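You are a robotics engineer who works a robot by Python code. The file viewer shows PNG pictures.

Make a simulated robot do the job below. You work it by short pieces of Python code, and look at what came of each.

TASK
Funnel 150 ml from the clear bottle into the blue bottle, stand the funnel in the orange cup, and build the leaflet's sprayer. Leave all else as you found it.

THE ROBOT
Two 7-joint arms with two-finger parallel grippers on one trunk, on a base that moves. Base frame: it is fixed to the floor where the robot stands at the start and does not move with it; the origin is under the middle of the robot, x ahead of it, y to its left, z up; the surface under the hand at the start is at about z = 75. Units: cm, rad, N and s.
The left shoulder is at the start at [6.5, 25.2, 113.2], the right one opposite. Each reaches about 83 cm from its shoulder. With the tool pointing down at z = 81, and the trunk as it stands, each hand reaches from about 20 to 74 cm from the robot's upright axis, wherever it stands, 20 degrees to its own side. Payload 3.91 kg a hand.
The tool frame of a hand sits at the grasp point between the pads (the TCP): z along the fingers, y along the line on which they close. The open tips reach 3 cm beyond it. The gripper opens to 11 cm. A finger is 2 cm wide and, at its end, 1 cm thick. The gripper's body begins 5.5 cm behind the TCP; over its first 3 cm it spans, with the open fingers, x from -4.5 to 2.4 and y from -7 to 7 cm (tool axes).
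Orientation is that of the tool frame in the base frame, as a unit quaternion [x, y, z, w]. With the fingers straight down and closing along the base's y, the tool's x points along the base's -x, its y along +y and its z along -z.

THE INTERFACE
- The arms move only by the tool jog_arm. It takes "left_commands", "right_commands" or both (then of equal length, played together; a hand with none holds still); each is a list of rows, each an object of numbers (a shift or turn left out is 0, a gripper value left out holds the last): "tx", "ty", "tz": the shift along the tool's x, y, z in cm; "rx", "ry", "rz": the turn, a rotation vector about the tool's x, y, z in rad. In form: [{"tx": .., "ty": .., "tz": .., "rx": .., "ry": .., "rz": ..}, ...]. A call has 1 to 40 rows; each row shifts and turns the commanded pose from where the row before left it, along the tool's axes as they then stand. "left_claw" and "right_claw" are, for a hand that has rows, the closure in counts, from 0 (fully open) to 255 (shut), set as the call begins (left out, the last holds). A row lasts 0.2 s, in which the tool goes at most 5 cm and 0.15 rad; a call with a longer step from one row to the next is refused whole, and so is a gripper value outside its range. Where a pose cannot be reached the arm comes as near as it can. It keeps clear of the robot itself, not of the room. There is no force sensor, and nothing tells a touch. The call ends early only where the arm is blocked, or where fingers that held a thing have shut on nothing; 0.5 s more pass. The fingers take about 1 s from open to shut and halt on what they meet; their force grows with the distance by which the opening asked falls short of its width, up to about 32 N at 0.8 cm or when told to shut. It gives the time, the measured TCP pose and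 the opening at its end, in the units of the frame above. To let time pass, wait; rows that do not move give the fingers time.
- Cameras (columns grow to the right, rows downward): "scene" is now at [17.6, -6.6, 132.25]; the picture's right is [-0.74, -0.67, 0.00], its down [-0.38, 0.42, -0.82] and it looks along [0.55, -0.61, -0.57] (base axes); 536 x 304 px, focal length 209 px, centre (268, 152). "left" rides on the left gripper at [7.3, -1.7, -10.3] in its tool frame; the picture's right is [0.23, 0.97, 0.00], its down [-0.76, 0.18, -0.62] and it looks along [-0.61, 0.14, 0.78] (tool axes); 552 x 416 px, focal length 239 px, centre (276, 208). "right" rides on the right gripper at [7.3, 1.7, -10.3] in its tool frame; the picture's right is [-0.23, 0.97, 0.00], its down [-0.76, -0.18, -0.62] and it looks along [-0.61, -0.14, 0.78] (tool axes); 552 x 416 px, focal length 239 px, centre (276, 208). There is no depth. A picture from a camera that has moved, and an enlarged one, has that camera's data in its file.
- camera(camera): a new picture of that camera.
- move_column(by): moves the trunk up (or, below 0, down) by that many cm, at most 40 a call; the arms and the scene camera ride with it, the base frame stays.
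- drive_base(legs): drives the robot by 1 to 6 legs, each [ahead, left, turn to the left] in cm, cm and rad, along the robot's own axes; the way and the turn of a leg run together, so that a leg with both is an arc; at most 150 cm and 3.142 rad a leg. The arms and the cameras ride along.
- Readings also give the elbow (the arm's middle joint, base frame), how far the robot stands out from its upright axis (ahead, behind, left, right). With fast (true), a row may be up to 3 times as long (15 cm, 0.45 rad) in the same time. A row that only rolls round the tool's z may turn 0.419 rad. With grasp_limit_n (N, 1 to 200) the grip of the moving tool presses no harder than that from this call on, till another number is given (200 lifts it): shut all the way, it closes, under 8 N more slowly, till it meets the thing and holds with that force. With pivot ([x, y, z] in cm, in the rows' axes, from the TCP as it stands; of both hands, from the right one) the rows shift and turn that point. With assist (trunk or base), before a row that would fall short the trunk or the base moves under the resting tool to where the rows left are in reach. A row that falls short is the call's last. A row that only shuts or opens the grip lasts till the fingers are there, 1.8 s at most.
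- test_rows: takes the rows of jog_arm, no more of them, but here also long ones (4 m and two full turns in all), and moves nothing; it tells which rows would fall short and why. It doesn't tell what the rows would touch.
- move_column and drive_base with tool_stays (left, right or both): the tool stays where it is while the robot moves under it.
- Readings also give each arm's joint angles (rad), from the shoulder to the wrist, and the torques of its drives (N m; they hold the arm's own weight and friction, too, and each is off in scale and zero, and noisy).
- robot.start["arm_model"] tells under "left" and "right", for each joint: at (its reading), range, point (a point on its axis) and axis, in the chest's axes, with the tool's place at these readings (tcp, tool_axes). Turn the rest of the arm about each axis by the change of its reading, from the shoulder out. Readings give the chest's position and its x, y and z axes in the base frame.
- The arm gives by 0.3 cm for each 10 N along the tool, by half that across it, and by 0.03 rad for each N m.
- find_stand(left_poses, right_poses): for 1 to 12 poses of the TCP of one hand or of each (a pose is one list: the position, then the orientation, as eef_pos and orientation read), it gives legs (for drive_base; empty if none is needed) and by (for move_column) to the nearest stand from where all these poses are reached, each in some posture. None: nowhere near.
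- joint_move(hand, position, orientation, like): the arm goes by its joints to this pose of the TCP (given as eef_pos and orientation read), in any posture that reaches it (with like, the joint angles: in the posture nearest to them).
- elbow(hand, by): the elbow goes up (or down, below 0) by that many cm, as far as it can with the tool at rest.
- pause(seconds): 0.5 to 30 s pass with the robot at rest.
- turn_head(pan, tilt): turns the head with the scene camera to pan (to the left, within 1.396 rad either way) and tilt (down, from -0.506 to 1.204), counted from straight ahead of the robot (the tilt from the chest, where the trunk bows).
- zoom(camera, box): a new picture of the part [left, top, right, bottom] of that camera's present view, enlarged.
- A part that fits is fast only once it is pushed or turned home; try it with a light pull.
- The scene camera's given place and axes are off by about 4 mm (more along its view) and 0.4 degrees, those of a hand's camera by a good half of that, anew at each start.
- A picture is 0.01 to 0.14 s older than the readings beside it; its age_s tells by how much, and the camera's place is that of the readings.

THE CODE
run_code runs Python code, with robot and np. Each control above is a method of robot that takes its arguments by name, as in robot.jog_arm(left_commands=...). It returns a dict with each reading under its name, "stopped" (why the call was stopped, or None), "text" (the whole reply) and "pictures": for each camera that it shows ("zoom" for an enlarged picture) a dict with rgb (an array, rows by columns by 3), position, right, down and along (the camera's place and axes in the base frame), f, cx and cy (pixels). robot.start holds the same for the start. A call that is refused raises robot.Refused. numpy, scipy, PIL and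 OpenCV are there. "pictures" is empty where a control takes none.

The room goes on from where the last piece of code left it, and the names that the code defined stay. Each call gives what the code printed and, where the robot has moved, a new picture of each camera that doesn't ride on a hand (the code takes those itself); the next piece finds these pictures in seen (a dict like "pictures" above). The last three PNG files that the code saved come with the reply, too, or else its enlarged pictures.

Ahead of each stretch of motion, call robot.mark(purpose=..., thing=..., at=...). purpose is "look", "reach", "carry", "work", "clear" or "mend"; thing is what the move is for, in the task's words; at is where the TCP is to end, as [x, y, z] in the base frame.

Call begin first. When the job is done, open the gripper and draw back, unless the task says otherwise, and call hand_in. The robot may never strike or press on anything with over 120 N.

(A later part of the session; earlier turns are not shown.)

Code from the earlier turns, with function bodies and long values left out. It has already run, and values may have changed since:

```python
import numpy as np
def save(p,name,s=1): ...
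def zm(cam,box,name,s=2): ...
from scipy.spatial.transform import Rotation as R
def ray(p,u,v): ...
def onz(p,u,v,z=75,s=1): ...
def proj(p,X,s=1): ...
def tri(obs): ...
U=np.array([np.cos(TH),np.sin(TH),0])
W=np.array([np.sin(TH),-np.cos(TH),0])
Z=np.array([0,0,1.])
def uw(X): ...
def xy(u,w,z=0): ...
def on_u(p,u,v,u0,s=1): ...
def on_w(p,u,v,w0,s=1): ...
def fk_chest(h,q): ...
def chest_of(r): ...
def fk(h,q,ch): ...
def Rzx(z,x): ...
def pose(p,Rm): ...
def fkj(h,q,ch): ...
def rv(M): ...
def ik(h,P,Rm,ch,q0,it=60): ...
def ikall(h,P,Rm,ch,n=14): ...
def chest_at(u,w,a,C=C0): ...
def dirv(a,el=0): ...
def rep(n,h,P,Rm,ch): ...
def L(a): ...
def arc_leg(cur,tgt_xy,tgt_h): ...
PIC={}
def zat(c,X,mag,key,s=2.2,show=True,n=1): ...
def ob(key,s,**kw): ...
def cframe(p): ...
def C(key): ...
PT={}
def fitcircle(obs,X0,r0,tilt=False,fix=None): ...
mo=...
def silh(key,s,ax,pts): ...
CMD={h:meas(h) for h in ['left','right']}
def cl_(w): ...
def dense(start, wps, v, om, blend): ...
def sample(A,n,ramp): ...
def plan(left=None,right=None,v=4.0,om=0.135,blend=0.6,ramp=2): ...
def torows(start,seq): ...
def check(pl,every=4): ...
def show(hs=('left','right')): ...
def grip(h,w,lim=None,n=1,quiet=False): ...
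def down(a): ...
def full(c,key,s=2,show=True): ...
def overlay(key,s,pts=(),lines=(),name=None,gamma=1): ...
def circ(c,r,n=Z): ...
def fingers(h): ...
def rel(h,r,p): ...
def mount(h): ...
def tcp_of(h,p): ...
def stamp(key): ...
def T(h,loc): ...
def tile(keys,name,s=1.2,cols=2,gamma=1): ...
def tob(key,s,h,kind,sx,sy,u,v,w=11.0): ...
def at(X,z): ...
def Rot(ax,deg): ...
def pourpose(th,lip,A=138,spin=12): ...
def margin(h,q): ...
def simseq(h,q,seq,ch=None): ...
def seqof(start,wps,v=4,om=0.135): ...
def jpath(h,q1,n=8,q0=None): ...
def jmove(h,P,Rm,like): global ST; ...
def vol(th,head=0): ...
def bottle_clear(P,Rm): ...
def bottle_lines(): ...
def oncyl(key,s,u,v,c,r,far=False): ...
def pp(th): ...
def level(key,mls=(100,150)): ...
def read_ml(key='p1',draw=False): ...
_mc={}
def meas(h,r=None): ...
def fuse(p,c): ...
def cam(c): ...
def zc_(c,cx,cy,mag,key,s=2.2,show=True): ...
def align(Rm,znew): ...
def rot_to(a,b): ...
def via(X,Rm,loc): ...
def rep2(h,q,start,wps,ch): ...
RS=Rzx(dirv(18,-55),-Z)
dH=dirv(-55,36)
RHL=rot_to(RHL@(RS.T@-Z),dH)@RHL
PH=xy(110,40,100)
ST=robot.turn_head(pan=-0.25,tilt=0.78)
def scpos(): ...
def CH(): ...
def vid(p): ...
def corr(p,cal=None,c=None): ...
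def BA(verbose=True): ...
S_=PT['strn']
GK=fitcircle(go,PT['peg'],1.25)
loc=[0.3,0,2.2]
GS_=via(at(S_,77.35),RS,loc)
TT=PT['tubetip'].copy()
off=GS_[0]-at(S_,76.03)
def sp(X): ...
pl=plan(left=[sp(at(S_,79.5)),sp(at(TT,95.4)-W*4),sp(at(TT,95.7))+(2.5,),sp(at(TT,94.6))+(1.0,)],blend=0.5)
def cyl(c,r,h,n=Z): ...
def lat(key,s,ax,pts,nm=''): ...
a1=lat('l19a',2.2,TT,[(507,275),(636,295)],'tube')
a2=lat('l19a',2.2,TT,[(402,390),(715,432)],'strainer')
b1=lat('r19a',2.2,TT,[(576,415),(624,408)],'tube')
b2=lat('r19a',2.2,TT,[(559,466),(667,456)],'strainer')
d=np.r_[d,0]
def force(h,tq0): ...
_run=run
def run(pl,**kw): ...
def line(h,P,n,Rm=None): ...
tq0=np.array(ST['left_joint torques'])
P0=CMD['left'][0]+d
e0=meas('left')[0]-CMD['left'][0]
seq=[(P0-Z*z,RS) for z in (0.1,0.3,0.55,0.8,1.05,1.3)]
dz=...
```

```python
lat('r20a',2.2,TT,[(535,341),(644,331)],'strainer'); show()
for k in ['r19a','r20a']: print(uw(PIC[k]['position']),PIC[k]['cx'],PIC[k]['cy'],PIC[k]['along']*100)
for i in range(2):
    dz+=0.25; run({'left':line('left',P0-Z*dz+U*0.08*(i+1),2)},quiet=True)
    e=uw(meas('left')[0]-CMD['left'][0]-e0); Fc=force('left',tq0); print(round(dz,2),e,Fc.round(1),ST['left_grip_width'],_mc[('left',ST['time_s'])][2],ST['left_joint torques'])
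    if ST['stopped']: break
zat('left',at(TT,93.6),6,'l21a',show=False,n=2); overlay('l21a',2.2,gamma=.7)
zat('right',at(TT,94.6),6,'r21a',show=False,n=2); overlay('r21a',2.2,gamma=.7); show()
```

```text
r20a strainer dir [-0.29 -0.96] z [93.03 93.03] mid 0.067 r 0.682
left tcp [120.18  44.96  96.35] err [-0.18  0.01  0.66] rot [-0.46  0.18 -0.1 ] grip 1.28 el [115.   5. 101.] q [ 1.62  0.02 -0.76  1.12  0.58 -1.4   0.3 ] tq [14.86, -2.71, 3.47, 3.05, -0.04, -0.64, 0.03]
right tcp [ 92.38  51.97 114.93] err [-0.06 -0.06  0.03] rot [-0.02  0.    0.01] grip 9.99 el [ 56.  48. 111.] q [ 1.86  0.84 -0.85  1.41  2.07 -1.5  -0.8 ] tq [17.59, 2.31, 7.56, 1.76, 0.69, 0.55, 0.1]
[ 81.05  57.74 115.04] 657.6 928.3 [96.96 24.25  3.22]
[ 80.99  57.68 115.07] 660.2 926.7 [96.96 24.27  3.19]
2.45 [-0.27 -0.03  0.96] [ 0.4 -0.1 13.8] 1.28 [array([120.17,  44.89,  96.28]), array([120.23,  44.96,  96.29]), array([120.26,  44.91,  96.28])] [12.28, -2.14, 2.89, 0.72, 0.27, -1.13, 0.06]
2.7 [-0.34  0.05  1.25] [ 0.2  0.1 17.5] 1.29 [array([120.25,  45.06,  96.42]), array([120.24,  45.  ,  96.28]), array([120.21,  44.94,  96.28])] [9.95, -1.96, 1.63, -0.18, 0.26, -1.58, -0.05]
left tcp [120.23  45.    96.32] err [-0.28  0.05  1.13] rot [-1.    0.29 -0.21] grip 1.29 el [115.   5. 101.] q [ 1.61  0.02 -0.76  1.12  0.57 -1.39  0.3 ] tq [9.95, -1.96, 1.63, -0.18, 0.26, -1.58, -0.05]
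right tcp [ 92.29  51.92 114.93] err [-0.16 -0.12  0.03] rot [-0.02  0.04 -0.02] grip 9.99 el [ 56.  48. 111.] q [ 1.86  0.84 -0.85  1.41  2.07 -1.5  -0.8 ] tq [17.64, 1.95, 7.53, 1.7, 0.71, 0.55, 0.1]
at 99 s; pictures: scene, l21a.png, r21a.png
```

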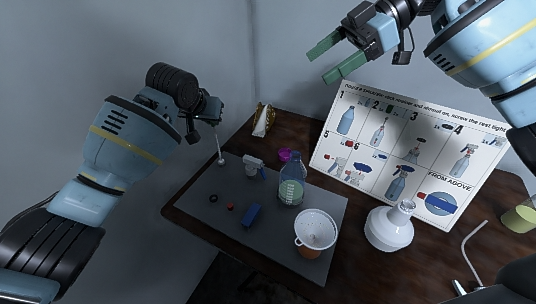

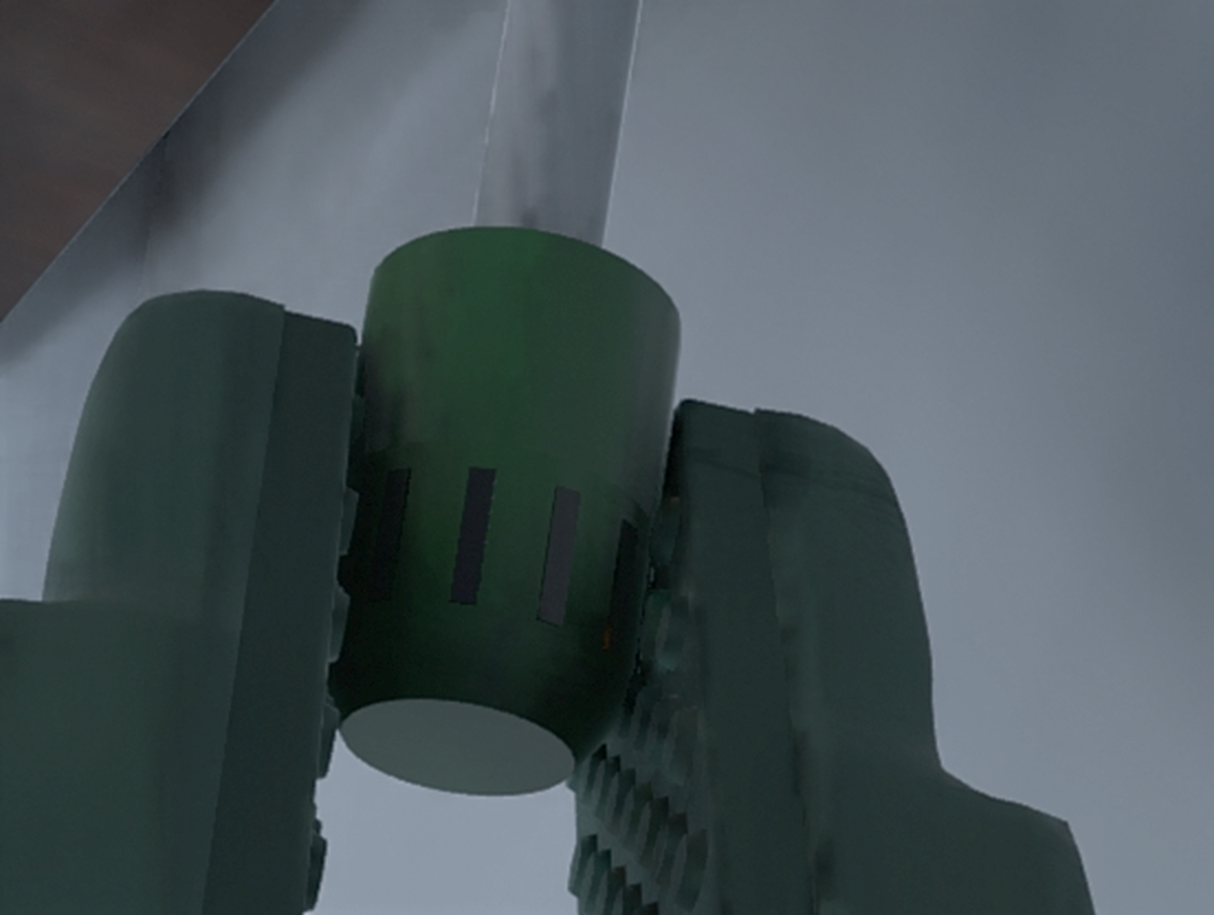

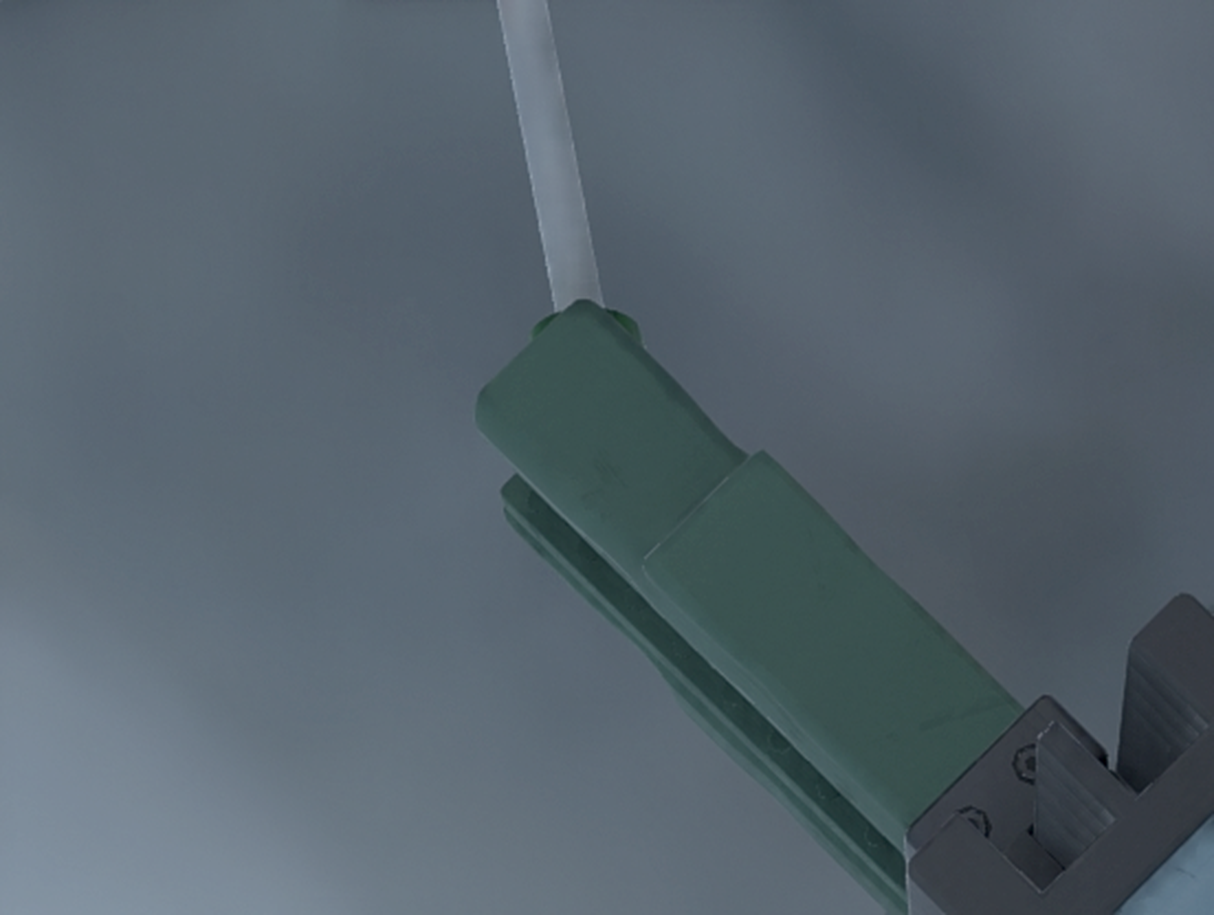

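```python
Pm,Rm=meas('left'); STR_L=Rm.T@(at(TT-U*0.15,93.0)-Pm); AX_L=RS.T@-Z   # strainer's open end and tube direction in the left tool frame
robot.mark(purpose='carry',thing='tube with strainer',at=L(via(PH,RHL,loc)[0]))
P1=P0-U*0.06
run(plan(left=[(P1-Z*1.4,RS,1.0),(P1+Z*0.3,RS,1.0),(P1+Z*3.5,RS,2.5)]))
zat('scene',at(TT,88),4,'s22a',2.5)
wl=[(CMD['left'][0]+Z*3-U*1.5,RS),via(PH,RHL,loc)]
pl=plan(left=wl); check(pl,2)
for P,Rm in pl['left']: print(uw(P+Rm@(STR_L+AX_L*17)).round(1),end=' ')
```

```text
t 100.6 chest [ 75.55  -3.46 114.1 ]
left tcp [120.25  44.97 101.43] err [-0.04  0.02  0.03] rot [-0.14 -0.04 -0.06] grip 1.28 el [115.   7. 104.] q [ 1.7   0.   -0.73  1.11  0.6  -1.49  0.29] tq [20.06, -2.34, 5.72, 5.55, -0.36, 0.24, 0.0]
left 20 rows
   1 tcp [119.   44.8 103.7] wr [116.  34. 119.] el [115.   7. 105.] [ 1.72 -0.01 -0.7   1.13  0.62 -1.54  0.33]
   3 tcp [117.8  44.1 103.7] wr [118.  33. 119.] el [115.   6. 103.] [ 1.66 -0.   -0.59  1.19  0.71 -1.54  0.42]
   5 tcp [116.9  43.3 103.1] wr [120.  31. 117.] el [115.   5. 100.] [ 1.56 -0.   -0.47  1.26  0.81 -1.51  0.51]
   7 tcp [116.   42.5 102.5] wr [122.  29. 114.] el [114.   4.  97.] [ 1.46 -0.01 -0.36  1.32  0.9  -1.46  0.59]
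   9 tcp [115.1  41.7 101.9] wr [123.  27. 111.] el [112.   3.  94.] [ 1.35 -0.04 -0.25  1.38  0.98 -1.41  0.67]
   11 tcp [114.1  40.9 101.3] wr [123.  25. 107.] el [110.   2.  91.] [ 1.24 -0.08 -0.16  1.43  1.07 -1.34  0.73]
   13 tcp [113.2  40.2 100.7] wr [122.  24. 103.] el [107.   1.  89.] [ 1.12 -0.14 -0.07  1.48  1.15 -1.27  0.78]
   15 tcp [112.3  39.4 100. ] wr [121.  23.  98.] el [103.   0.  87.] [ 1.01 -0.23  0.    1.52  1.24 -1.19  0.81]
   17 tcp [111.4  38.6  99.4] wr [119.  22.  95.] el [98. -0. 86.] [ 0.91 -0.32  0.07  1.55  1.33 -1.12  0.83]
   19 tcp [110.9  38.2  99.1] wr [117.  21.  93.] el [96. -0. 85.] [ 0.86 -0.37  0.09  1.56  1.38 -1.09  0.83]
every row is in reach
[120.1  45.8  81.8] [118.5  45.9  83.3] [115.7  46.2  83.9] [112.9  46.6  84.2] [110.1  47.1  84.7] [107.5  47.6  85.6] [105.   48.   86.8] [102.8  48.5  88.2] [100.8  48.9  89.9] [99.1 49.2 91.7] [97.7 49.5 93.8] [96.6 49.7 95.9] [95.8 49.8 98.1] [ 95.3  49.8 100.4] [ 95.2  49.8 102.7] [ 95.4  49.6 104.9] [ 95.9  49.3 107. ] [ 96.7  48.9 109. ] [ 97.5  48.5 110.4] [ 97.8  48.4 110.8]
at 101 s; pictures: scene, s22a.png
```

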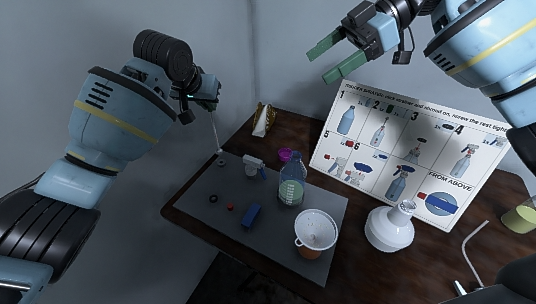

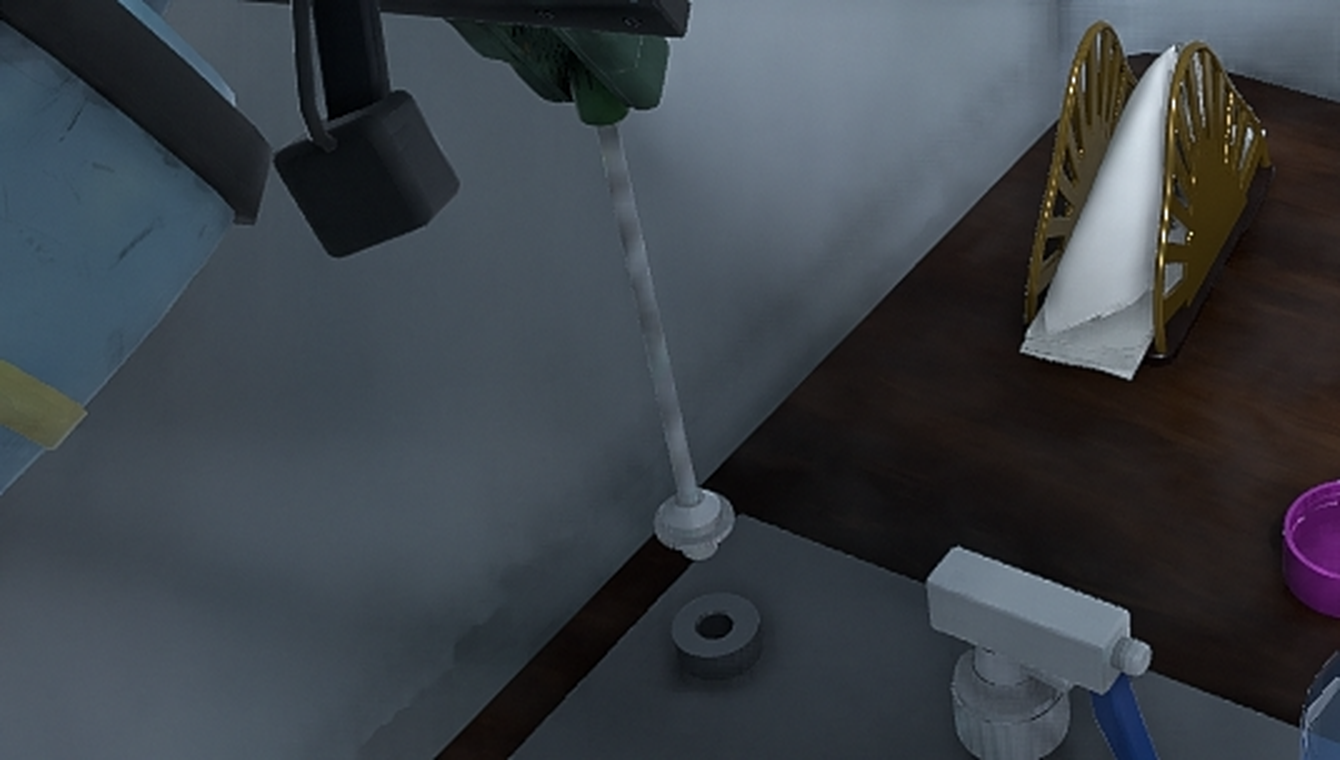

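```python
zL=dirv(-24,12); RHL=Rzx(zL,dH-zL); RHL=rot_to(RHL@AX_L,dH)@RHL
def slerp(A,B,t): return A@R.from_rotvec(rv(A.T@B)*t).as_matrix()
wl=[(xy(117.5,44.6,107),slerp(RS,RHL,0.1)),(xy(113.5,43.2,108),slerp(RS,RHL,0.35)),via(PH,RHL,loc)]
pl=plan(left=wl,blend=1.0); check(pl,2)
E=np.array([uw(P+Rm@(STR_L+AX_L*s)) for P,Rm in pl['left'] for s in (8,12,15,17)])
dh_=min(np.linalg.norm(E-np.array([u,46,85]),axis=1).min() for u in np.arange(104,111.1,1)); db_=min(np.linalg.norm(E-np.array([94,44.3,z]),axis=1).min()-r_ for z,r_ in [(94.6,1.4),(88,3.6)])
print('clear head',dh_,'bottle',db_)
if dh_>3.5 and db_>3.5:
    run(pl)
    BE=T('left',STR_L+AX_L*16.4); print(uw(BE))
    zat('right',BE,3.5,'r23a',n=2); zat('scene',BE,6,'s23a',2.5,n=2); zat('left',BE,6,'l23a',n=2)
```

```text
left 19 rows
   1 tcp [118.7  44.7 104.3] wr [117.  34. 120.] el [115.   7. 105.] [ 1.73 -0.02 -0.66  1.12  0.66 -1.55  0.36]
   3 tcp [116.3  44.2 107.2] wr [118.  33. 122.] el [115.   7. 105.] [ 1.72 -0.05 -0.53  1.15  0.76 -1.61  0.51]
   5 tcp [114.5  43.5 107.7] wr [119.  31. 121.] el [114.   7. 103.] [ 1.65 -0.07 -0.41  1.22  0.84 -1.61  0.65]
   7 tcp [113.3  42.7 107.1] wr [121.  30. 119.] el [113.   6. 100.] [ 1.54 -0.09 -0.3   1.29  0.91 -1.58  0.78]
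   9 tcp [112.8  41.8 105.6] wr [122.  28. 114.] el [111.   5.  96.] [ 1.41 -0.11 -0.19  1.36  0.98 -1.53  0.88]
   11 tcp [112.4  40.9 104. ] wr [123.  26. 109.] el [109.   4.  93.] [ 1.28 -0.15 -0.1   1.42  1.05 -1.46  0.96]
   13 tcp [112.   40.  102.4] wr [122.  24. 104.] el [105.   3.  90.] [ 1.16 -0.21 -0.01  1.48  1.12 -1.39  1.02]
   15 tcp [111.5  39.1 100.9] wr [121.  23. 100.] el [102.   2.  88.] [ 1.04 -0.29  0.07  1.52  1.19 -1.31  1.07]
   17 tcp [111.1  38.3  99.5] wr [119.  22.  95.] el [98.  1. 87.] [ 0.94 -0.37  0.14  1.54  1.26 -1.25  1.11]
   18 tcp [111.1  38.2  99.3] wr [119.  21.  95.] el [97.  1. 86.] [ 0.92 -0.38  0.15  1.55  1.27 -1.24  1.11]
every row is in reach
clear head 2.2299626424297374 bottle 3.5427444009830213
at 101 s; pictures: scene
```

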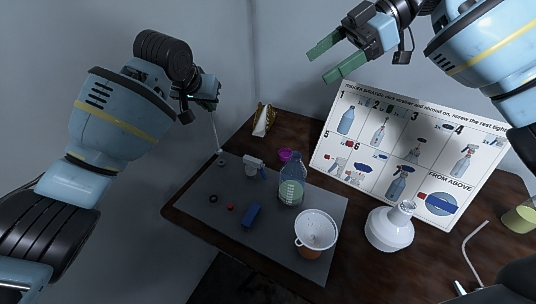

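```python
zL=dirv(-16,22); RHL=Rzx(zL,dH-zL); RHL=rot_to(RHL@AX_L,dH)@RHL
wl=[(xy(118.5,44.6,108.5),slerp(RS,RHL,0.08)),(xy(114,43.2,109.5),slerp(RS,RHL,0.35)),via(PH,RHL,loc)]
pl=plan(left=wl,blend=0.9); check(pl,4)
E=np.array([uw(P+Rm@(STR_L+AX_L*s)) for P,Rm in pl['left'] for s in (8,12,15,17)])
dh_=min(np.linalg.norm(E-np.array([u,46,85]),axis=1).min() for u in np.arange(104,111.1,1)); db_=min(np.linalg.norm(E-np.array([94,44.3,z]),axis=1).min()-r_ for z,r_ in [(94.6,1.4),(88,3.6)])
print('clear head',dh_,'bottle',db_)
if dh_>3.2 and db_>3.2:
    run(pl)
    BE=T('left',STR_L+AX_L*16.4); print(uw(BE))
    zat('right',BE,3.5,'r23a',n=2); zat('scene',BE,6,'s23a',2.5,n=2); zat('left',BE,6,'l23a',n=2)
```

```text
left 20 rows
   3 tcp [117.5  44.3 108.5] wr [118.  32. 123.] el [115.   7. 106.] [ 1.74 -0.03 -0.55  1.17  0.74 -1.57  0.44]
   7 tcp [114.1  43.  108.9] wr [120.  29. 120.] el [114.   6. 100.] [ 1.54 -0.05 -0.34  1.36  0.88 -1.5   0.67]
   11 tcp [112.8  41.3 105.5] wr [121.  25. 110.] el [109.   3.  92.] [ 1.25 -0.12 -0.15  1.51  1.03 -1.33  0.76]
   15 tcp [111.7  39.5 101.8] wr [120.  22.  99.] el [101.   1.  87.] [ 0.99 -0.27  0.01  1.56  1.23 -1.14  0.73]
   19 tcp [110.8  38.2  99. ] wr [116.  21.  92.] el [95. -0. 85.] [ 0.83 -0.4   0.1   1.55  1.44 -1.04  0.66]
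every row is in reach
clear head 4.4977437934588576 bottle 6.2982773839511665
t 104.9 chest [ 75.57  -3.48 114.09]
left tcp [110.67  38.22  99.04] err [-0.17  0.02  0.03] rot [-0.18  0.16 -0.05] grip 1.28 el [100.  -4.  84.] q [ 0.83 -0.19 -0.13  1.55  1.65 -0.82  0.66] tq [13.79, -6.03, 0.4, 8.42, 0.4, -0.14, 0.05]
[ 97.94  48.08 110.48]
at 105 s; pictures: scene, r23a.png, s23a.png, l23a.png
```

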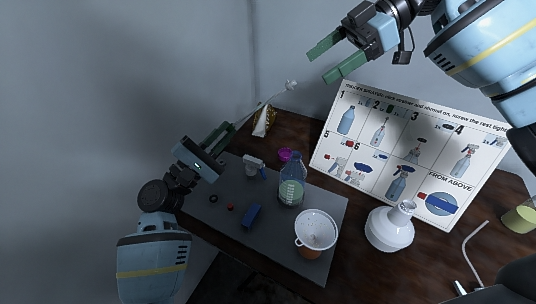

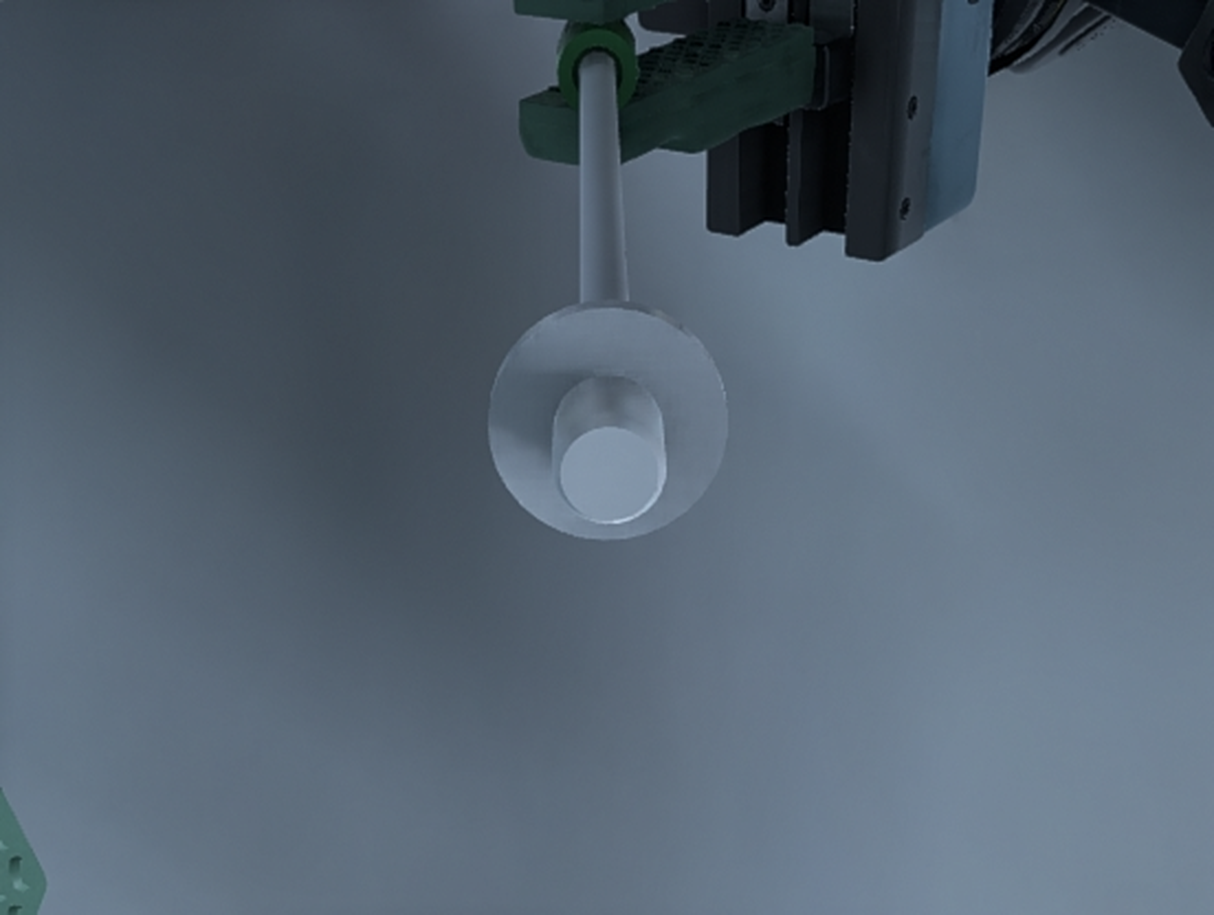

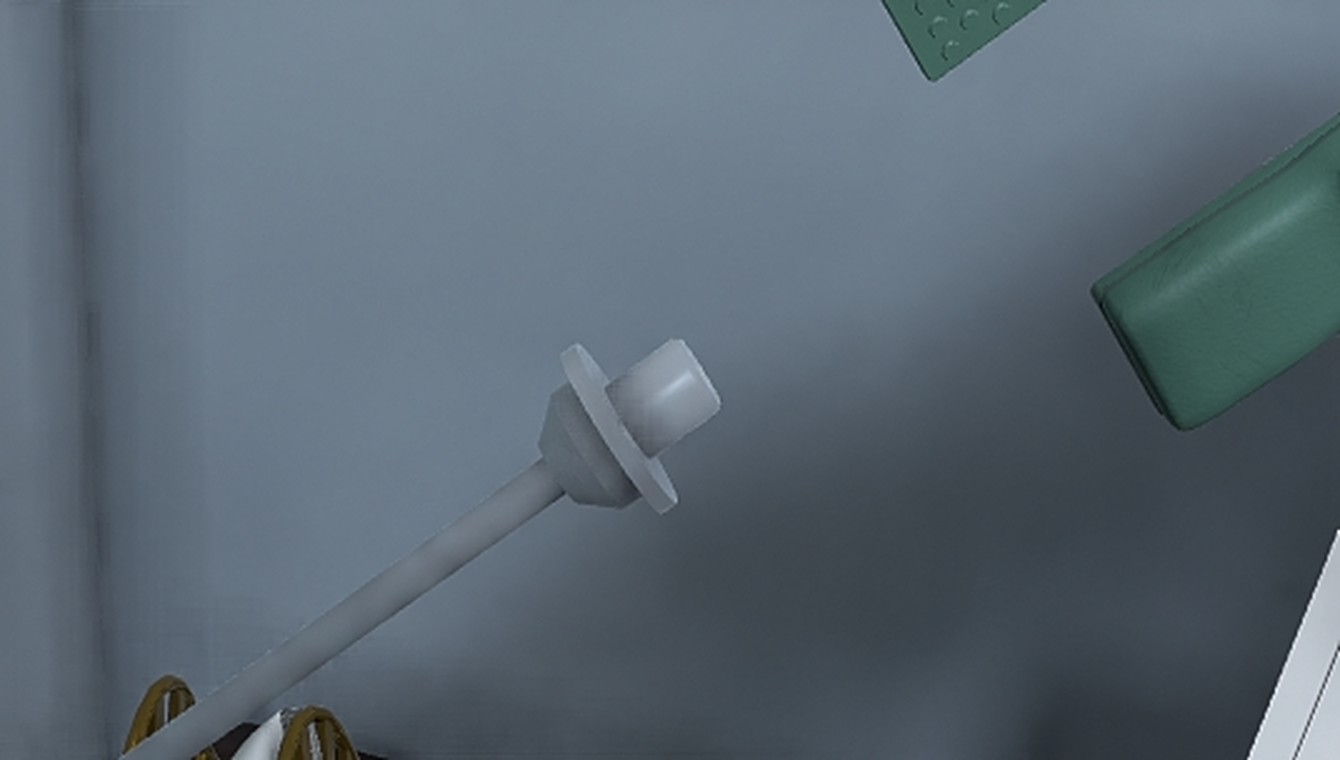

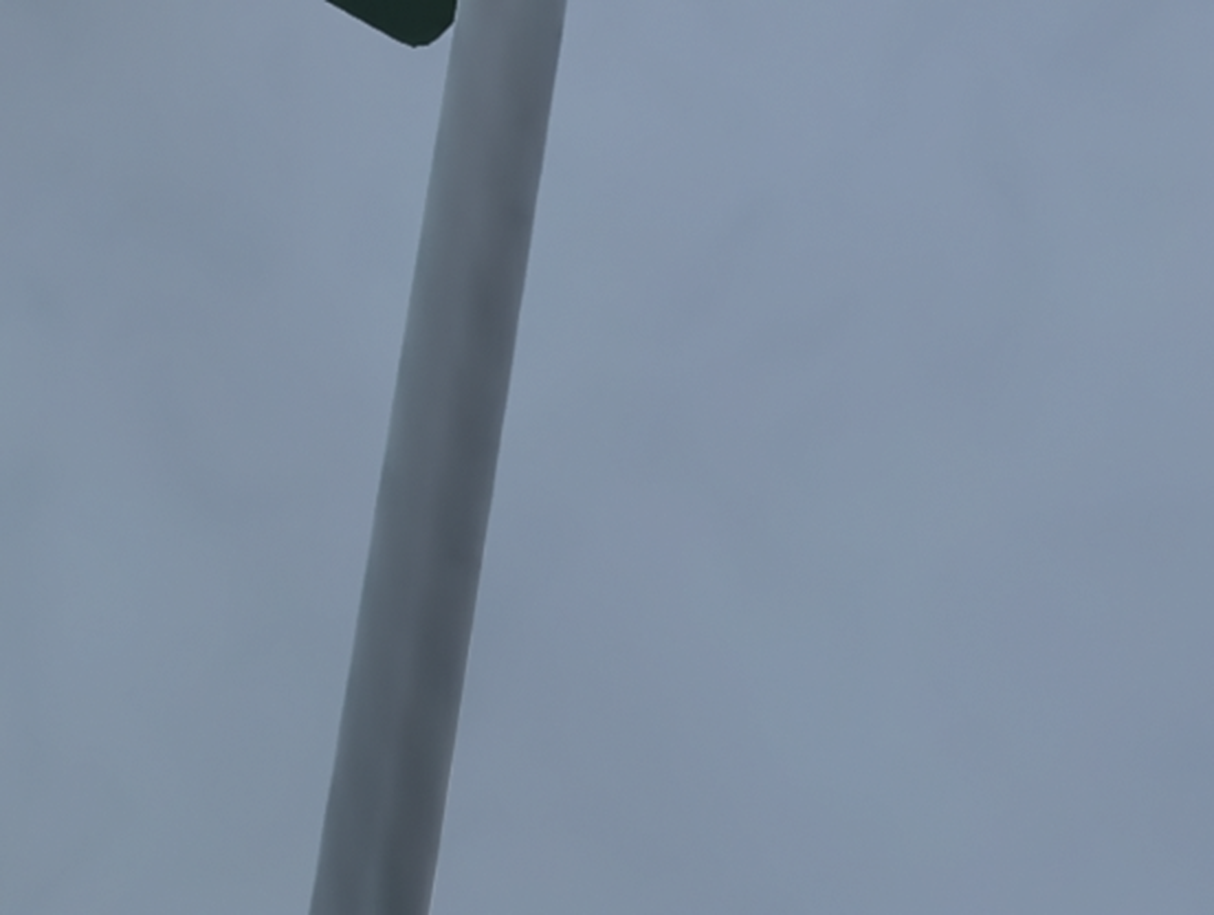

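```python
FL,e=tri([(C('r23a'),608,423,2.2),(C('s23a'),629,422,2.5)]); print('flange',uw(FL),e)
BEn,e=tri([(C('r23a'),611,474,2.2),(C('s23a'),699,375,2.5)]); print('end',uw(BEn),e,np.linalg.norm(BEn-FL))
SO=T('left',STR_L); print('str',uw(SO),proj(C('r23a'),SO,2.2),np.linalg.norm(FL-SO)); dT=(FL-SO)/np.linalg.norm(FL-SO); print(uw(dT),uw(dH))
for l_,uv in [([.98,-5.09,2.98],(932,83)),([-.98,5.09,2.98],(1089,290)),([.98,5.09,2.98],(1159,413))]: print(proj(C('s23a'),T('right',l_),2.5),uv)
er=meas('right')[0]-CMD['right'][0]; print(uw(er))
RHR=Rzx(-dT,-Z); GR=via(FL+dT*0.2,RHR,[0,0,3])
robot.mark(purpose='reach',thing='tube with strainer',at=L(GR[0]))
CMD['right']=(CMD['right'][0]+er*0.7,CMD['right'][1])
run(plan(right=[GR],v=1.3),gr=2.8,lim=200)
zat('right',FL,4,'r24a',n=2,show=False); overlay('r24a',2.2,lines=fingers('right'),pts=[T('right',[0,0,3.2]),T('right',[0,0,2.0])]); zat('scene',FL,6,'s24a',2.5,n=2)
```

```text
flange [ 98.29  47.84 109.99] [0.04, 0.04]
end [ 97.52  48.34 110.68] [0.0, 0.0] 1.143388742405937
str [108.84  40.51 100.84] [605.07  75.62] 15.7728222840109
[-0.67  0.47  0.58] [-0.66  0.46  0.59]
[924.51  86.26] (932, 83)
[1078.32  288.95] (1089, 290)
[1146.15  407.91] (1159, 413)
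[ 0.04 -0.01 -0.04]
t 106.6 chest [ 75.56  -3.46 114.09]
right tcp [ 96.08  49.31 111.81] err [-0.07 -0.02 -0.04] rot [-0.06 -0.07 -0.13] grip 2.81 el [ 58.  47. 109.] q [ 1.8   0.78 -0.87  1.47  2.01 -1.4  -0.77] tq [17.88, 1.72, 7.86, 1.76, 0.6, 0.64, 0.1]
at 107 s; pictures: scene, r24a.png, s24a.png
```

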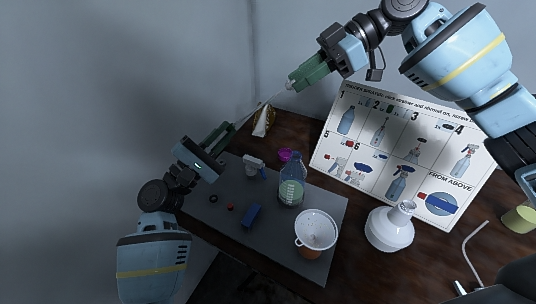

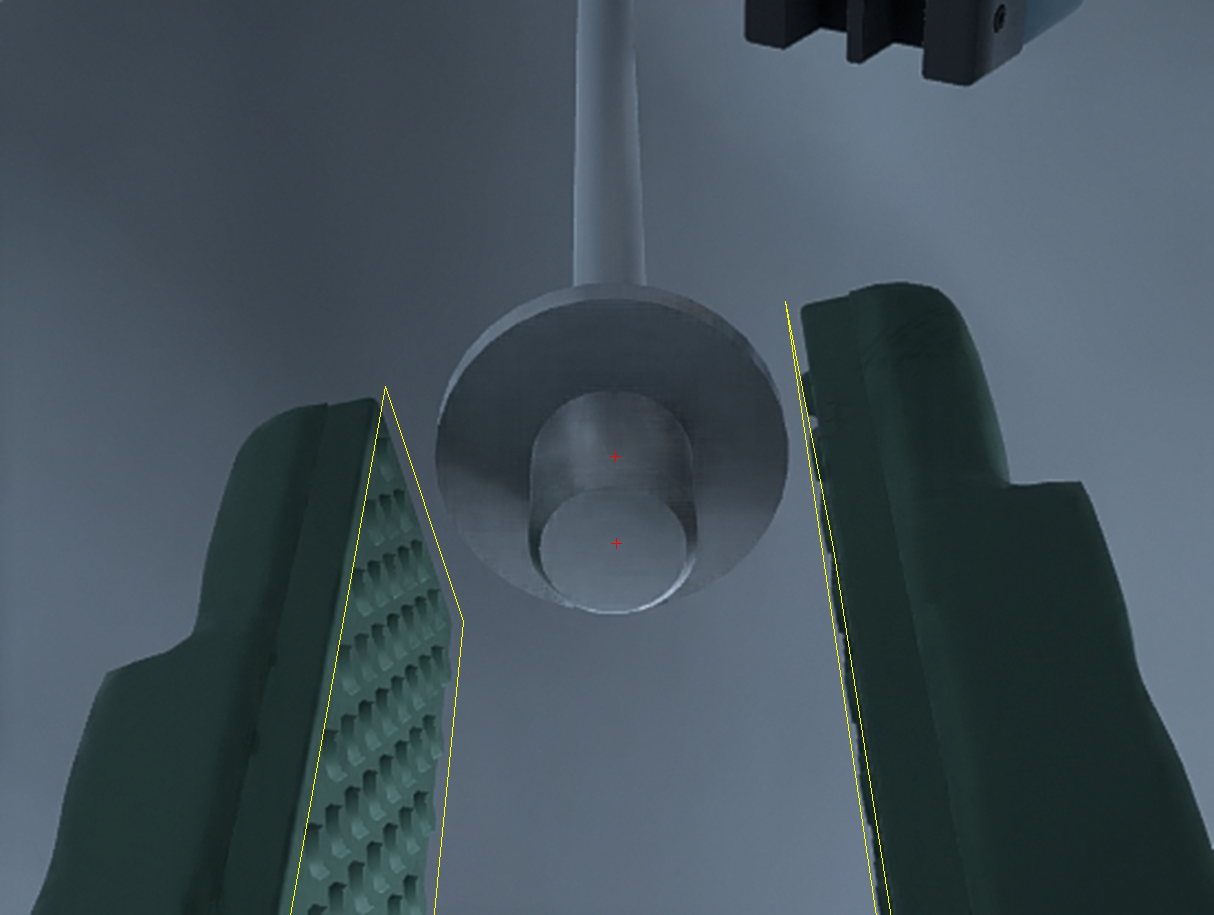

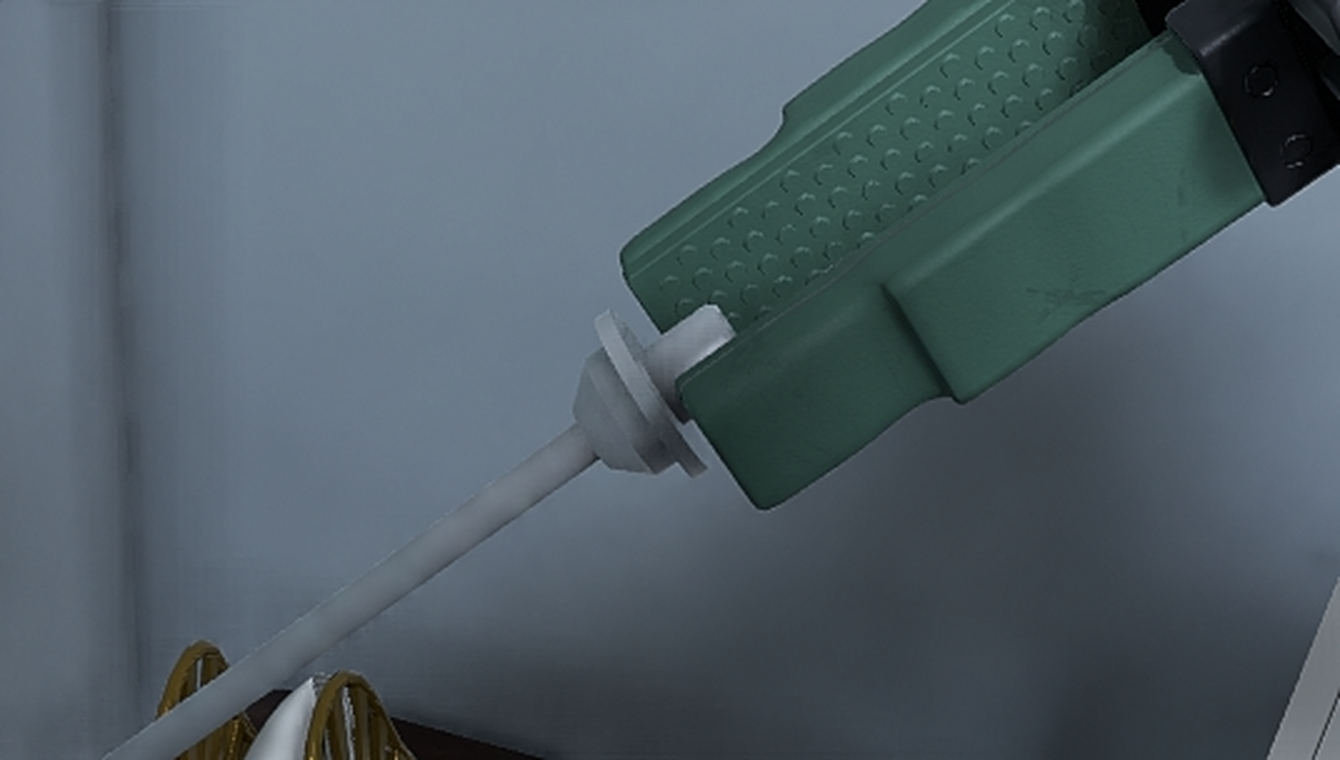

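```python
grip('right',0,lim=28)
tqL=np.array(ST['left_joint torques']); tqR=np.array(ST['right_joint torques']); d0=(meas('right')[0]-meas('left')[0])@dT
MID=(FL+SO)/2; zat('scene',MID,4.5,'s25a',2.5,n=2)
robot.mark(purpose='work',thing='strainer',at=L(CMD['left'][0]-dT*0.45))
PL0=CMD['left'][0].copy()
run({'left':line('left',PL0-dT*0.45,3)})
print('apart',(meas('right')[0]-meas('left')[0])@dT-d0,'F left',force('left',tqL)@uw(dT),'F right',force('right',tqR)@uw(dT)); show(['right'])
zat('scene',MID,4.5,'s25b',2.5,n=2)
```

```text
t 107.8 chest [ 75.56  -3.46 114.09]
right tcp [ 96.08  49.31 111.81] err [-0.06 -0.02 -0.03] rot [-0.08 -0.04 -0.01] grip 1.08 el [ 58.  47. 109.] q [ 1.8   0.78 -0.87  1.47  2.01 -1.4  -0.77] tq [18.1, 1.86, 7.92, 1.69, 0.69, 0.51, 0.07]
t 108.6 chest [ 75.56  -3.46 114.09]
left tcp [110.82  38.13  98.95] err [-0.32  0.14  0.2 ] rot [-0.22  0.32 -0.18] grip 1.28 el [100.  -4.  84.] q [ 0.84 -0.19 -0.13  1.54  1.66 -0.83  0.65] tq [12.7, -3.6, 2.27, 6.65, 0.32, 0.29, -0.05]
apart 0.055019109627860274 F left 4.745176883421059 F right -3.5224957537225356
right tcp [ 96.14  49.16 111.74] err [-0.   -0.17 -0.1 ] rot [-0.15 -0.03 -0.06] grip 1.08 el [ 58.  48. 109.] q [ 1.8   0.78 -0.87  1.48  2.01 -1.4  -0.77] tq [19.14, 3.71, 8.97, 1.61, 0.71, 0.56, 0.17]
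at 109 s; pictures: scene, s25a.png, s25b.png
```

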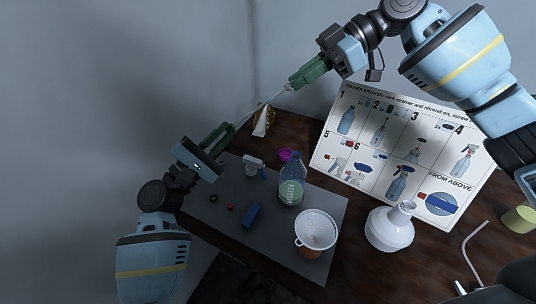

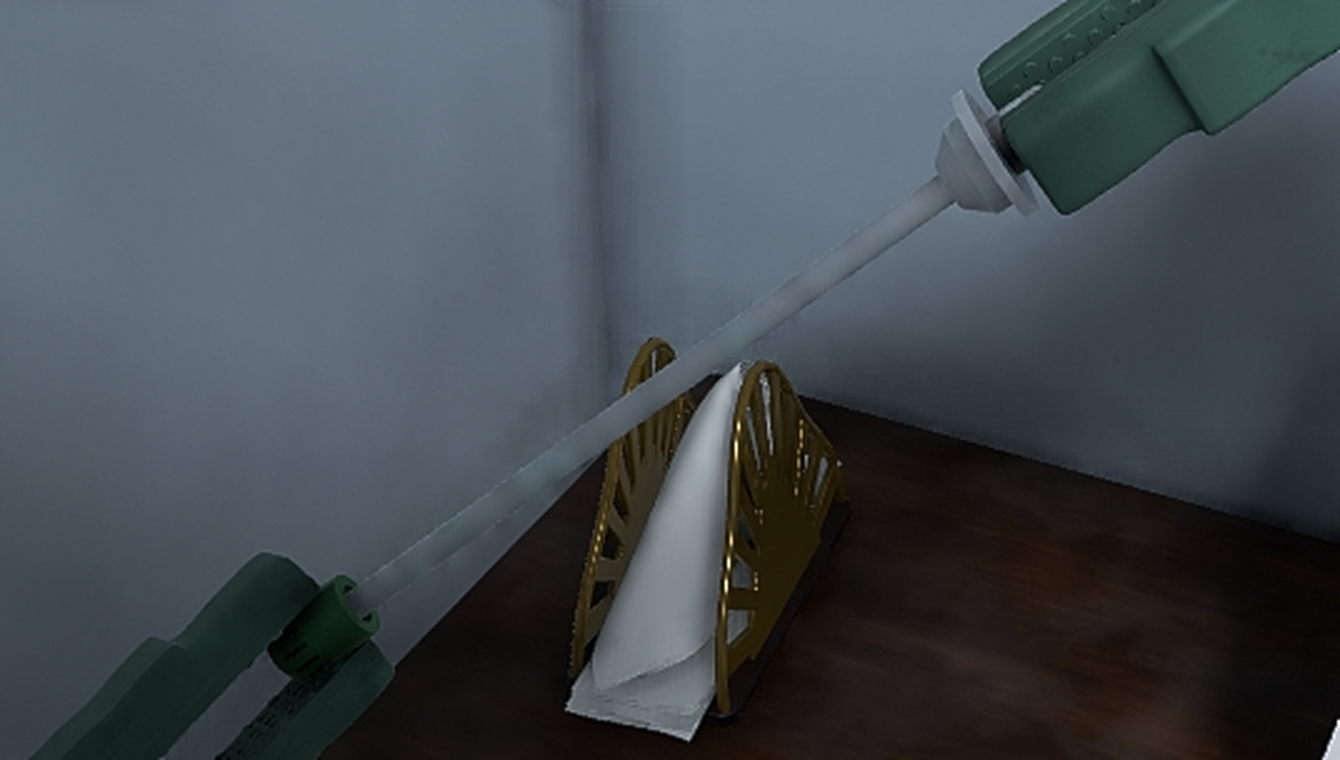

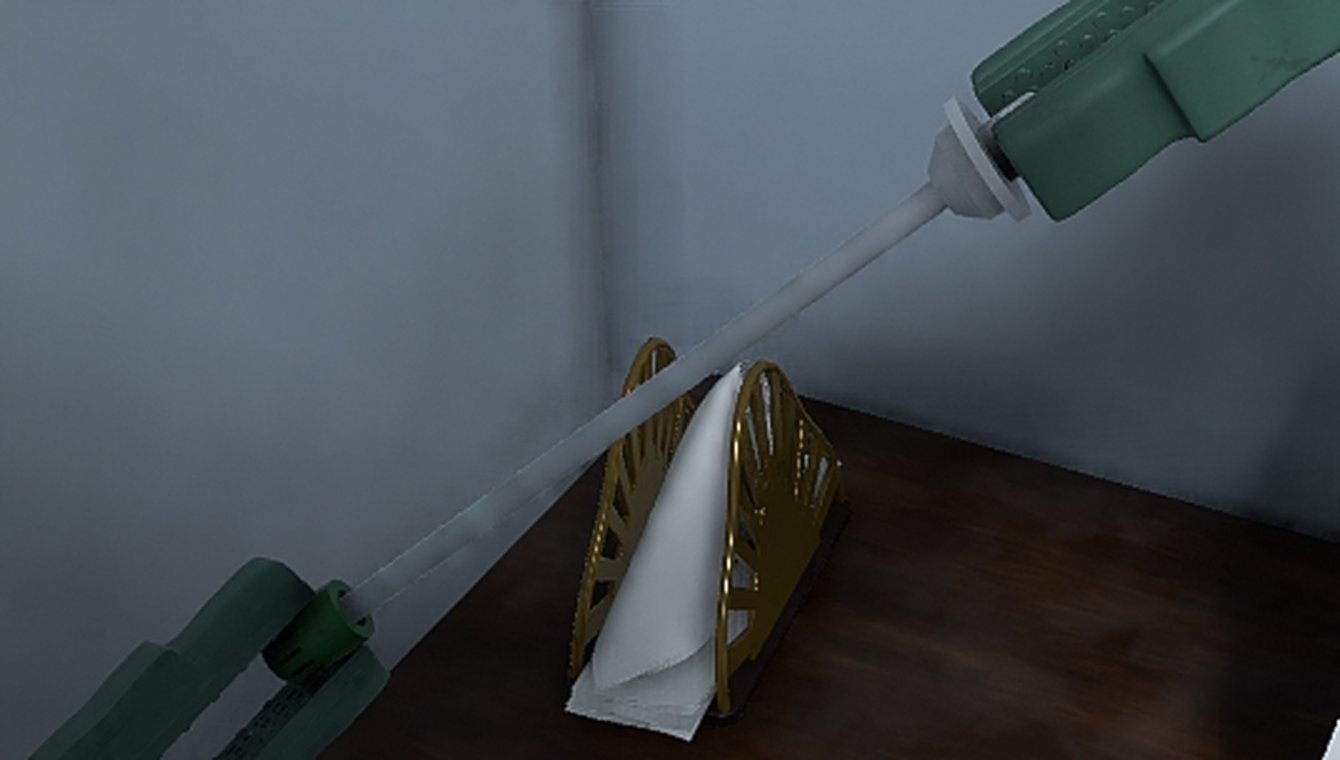

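```python
robot.mark(purpose='clear',thing='strainer',at=L(PL0-RHL[:,2]*4))
run({'left':line('left',PL0,2)+[(PL0,RHL)]},gl=5.0,quiet=True)
MOUTH=fitcircle(mo,xy(95,44,94),1.3); M=MOUTH[0]
RGk=Rzx(dirv(0,-62),-Z); locG=[0.5,0,2.68]; GKC=at(GK[0],77.05)
HG=via(GKC+Z*5,RGk,locG)
RT=down(290); OV=(at(M,94.6+21.2+0.9),RT)
robot.mark(purpose='carry',thing='tube with strainer',at=L(at(M,98.1)))
a=plan(left=[(PL0-RHL[:,2]*3-dT*2,RHL,2.5),(xy(114,30,91),slerp(RHL,RGk,0.6)),HG])['left']
b=plan(right=[((CMD['right'][0]+OV[0])/2+Z*1.5,slerp(RHR,RT,0.5)),OV],om=0.08)['right']
b=[CMD['right']]*(len(a)-len(b))+b; pl={'left':a,'right':b}; check(pl,3); print(len(a),len(b),sum(np.allclose(x[0],CMD['right'][0]) for x in b))
```

```text
circle [94.06 44.27 94.64] r 1.372 n [0. 0. 1.] rms 0.054
left 22 rows
   2 tcp [112.7  35.   96.9] wr [118.  18.  90.] el [101.  -6.  83.] [ 0.79 -0.13 -0.09  1.58  1.71 -0.89  0.63]
   5 tcp [113.3  33.4  95.1] wr [122.  17.  92.] el [106.  -8.  83.] [ 0.85  0.03 -0.14  1.58  1.64 -1.04  0.56]
   8 tcp [113.6  32.1  93.5] wr [124.  16.  95.] el [110.  -9.  85.] [ 0.93  0.16 -0.23  1.6   1.53 -1.16  0.48]
   11 tcp [113.8  30.8  92. ] wr [125.  17.  99.] el [114. -10.  87.] [ 1.01  0.27 -0.34  1.65  1.39 -1.27  0.42]
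   14 tcp [114.   30.3  90. ] wr [123.  18. 101.] el [117. -10.  89.] [ 1.1   0.34 -0.48  1.69  1.21 -1.36  0.34]
   17 tcp [114.1  31.2  87.3] wr [119.  21. 102.] el [118.  -8.  91.] [ 1.2   0.35 -0.67  1.69  0.99 -1.41  0.26]
   20 tcp [114.2  32.   84.9] wr [115.  23. 102.] el [118.  -6.  92.] [ 1.27  0.33 -0.85  1.68  0.76 -1.46  0.21]
   21 tcp [114.2  32.1  84.7] wr [114.  23. 101.] el [118.  -6.  92.] [ 1.28  0.33 -0.87  1.67  0.74 -1.46  0.2 ]
right 22 rows
   2 tcp [ 96.1  49.3 111.8] wr [ 83.  58. 123.] el [ 58.  48. 109.] [ 1.8   0.78 -0.87  1.47  2.01 -1.4  -0.77]
   5 tcp [ 96.1  49.3 111.8] wr [ 83.  58. 123.] el [ 58.  48. 109.] [ 1.8   0.78 -0.87  1.47  2.01 -1.4  -0.77]
   8 tcp [ 96.   48.9 112.4] wr [ 84.  57. 125.] el [ 58.  48. 110.] [ 1.85  0.78 -0.9   1.49  1.98 -1.43 -0.7 ]
   11 tcp [ 95.5  47.8 114.3] wr [ 86.  54. 129.] el [ 60.  48. 114.] [ 2.    0.74 -0.99  1.5   1.88 -1.57 -0.53]
   14 tcp [ 95.   46.6 115.8] wr [ 88.  51. 133.] el [ 62.  47. 117.] [ 2.13  0.67 -1.07  1.49  1.82 -1.73 -0.39]
   17 tcp [ 94.5  45.4 116.3] wr [ 91.  47. 135.] el [ 64.  47. 119.] [ 2.22  0.6  -1.16  1.48  1.77 -1.88 -0.28]
   20 tcp [ 94.1  44.4 116.7] wr [ 94.  45. 136.] el [ 66.  46. 122.] [ 2.32  0.53 -1.3   1.45  1.78 -1.99 -0.2 ]
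   21 tcp [ 94.1  44.3 116.7] wr [ 94.  44. 136.] el [ 66.  46. 122.] [ 2.33  0.53 -1.3   1.45  1.78 -2.   -0.2 ]
every row is in reach
22 22 7
at 109 s; pictures: scene
```

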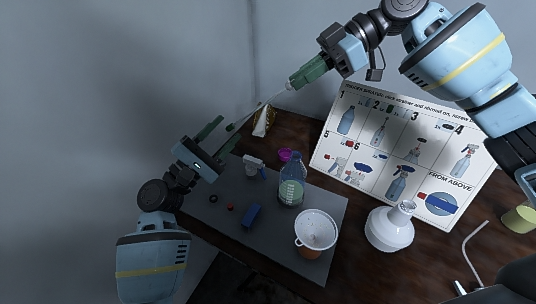

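```python
a=plan(left=[(PL0-RHL[:,2]*3-dT*2,RHL,2.5),(xy(111.5,31,91),Rzx(dirv(-12,-20),dirv(-110,-20))),HG],om=0.145)['left']
b=plan(right=[((CMD['right'][0]+OV[0])/2+Z*1.5,slerp(RHR,RT,0.5)),OV],om=0.08)['right']
b=[CMD['right']]*(len(a)-len(b))+b; pl={'left':a,'right':b}
mw=max(uw(P-Rm[:,2]*19)[0] for P,Rm in a); tr=robot.test_rows(**{h+'_commands':torows(CMD[h],pl[h]) for h in pl})['text']; print(mw,tr)
if mw<121 and tr.startswith('every'):
    run(pl)
    zat('scene',at(M,96),6,'s26a',2.5,n=2); zat('right',at(M,97),5,'r26a',n=2); zat('left',GKC,4,'l26a',n=3,show=False); overlay('l26a',2.2,gamma=.7)
```

```text
118.95073925913277 every row is in reach
t 114.1 chest [ 75.56  -3.48 114.08]
left tcp [114.12  32.09  84.65] err [-0.06 -0.   -0.  ] rot [ 0.04 -0.08  0.03] grip 4.99 el [118.  -6.  92.] q [ 1.27  0.32 -0.85  1.67  0.73 -1.47  0.19] tq [17.18, -1.25, 7.07, 5.5, -0.26, 0.08, 0.01]
right tcp [ 93.98  44.27 116.77] err [-0.09 -0.    0.07] rot [0.11 0.07 0.  ] grip 1.08 el [ 65.  45. 126.] q [ 2.48  0.55 -1.53  1.44  1.92 -1.87 -0.24] tq [17.41, -0.22, 7.95, -1.92, 0.17, 0.09, 0.07]
at 114 s; pictures: scene, s26a.png, r26a.png, l26a.png
```

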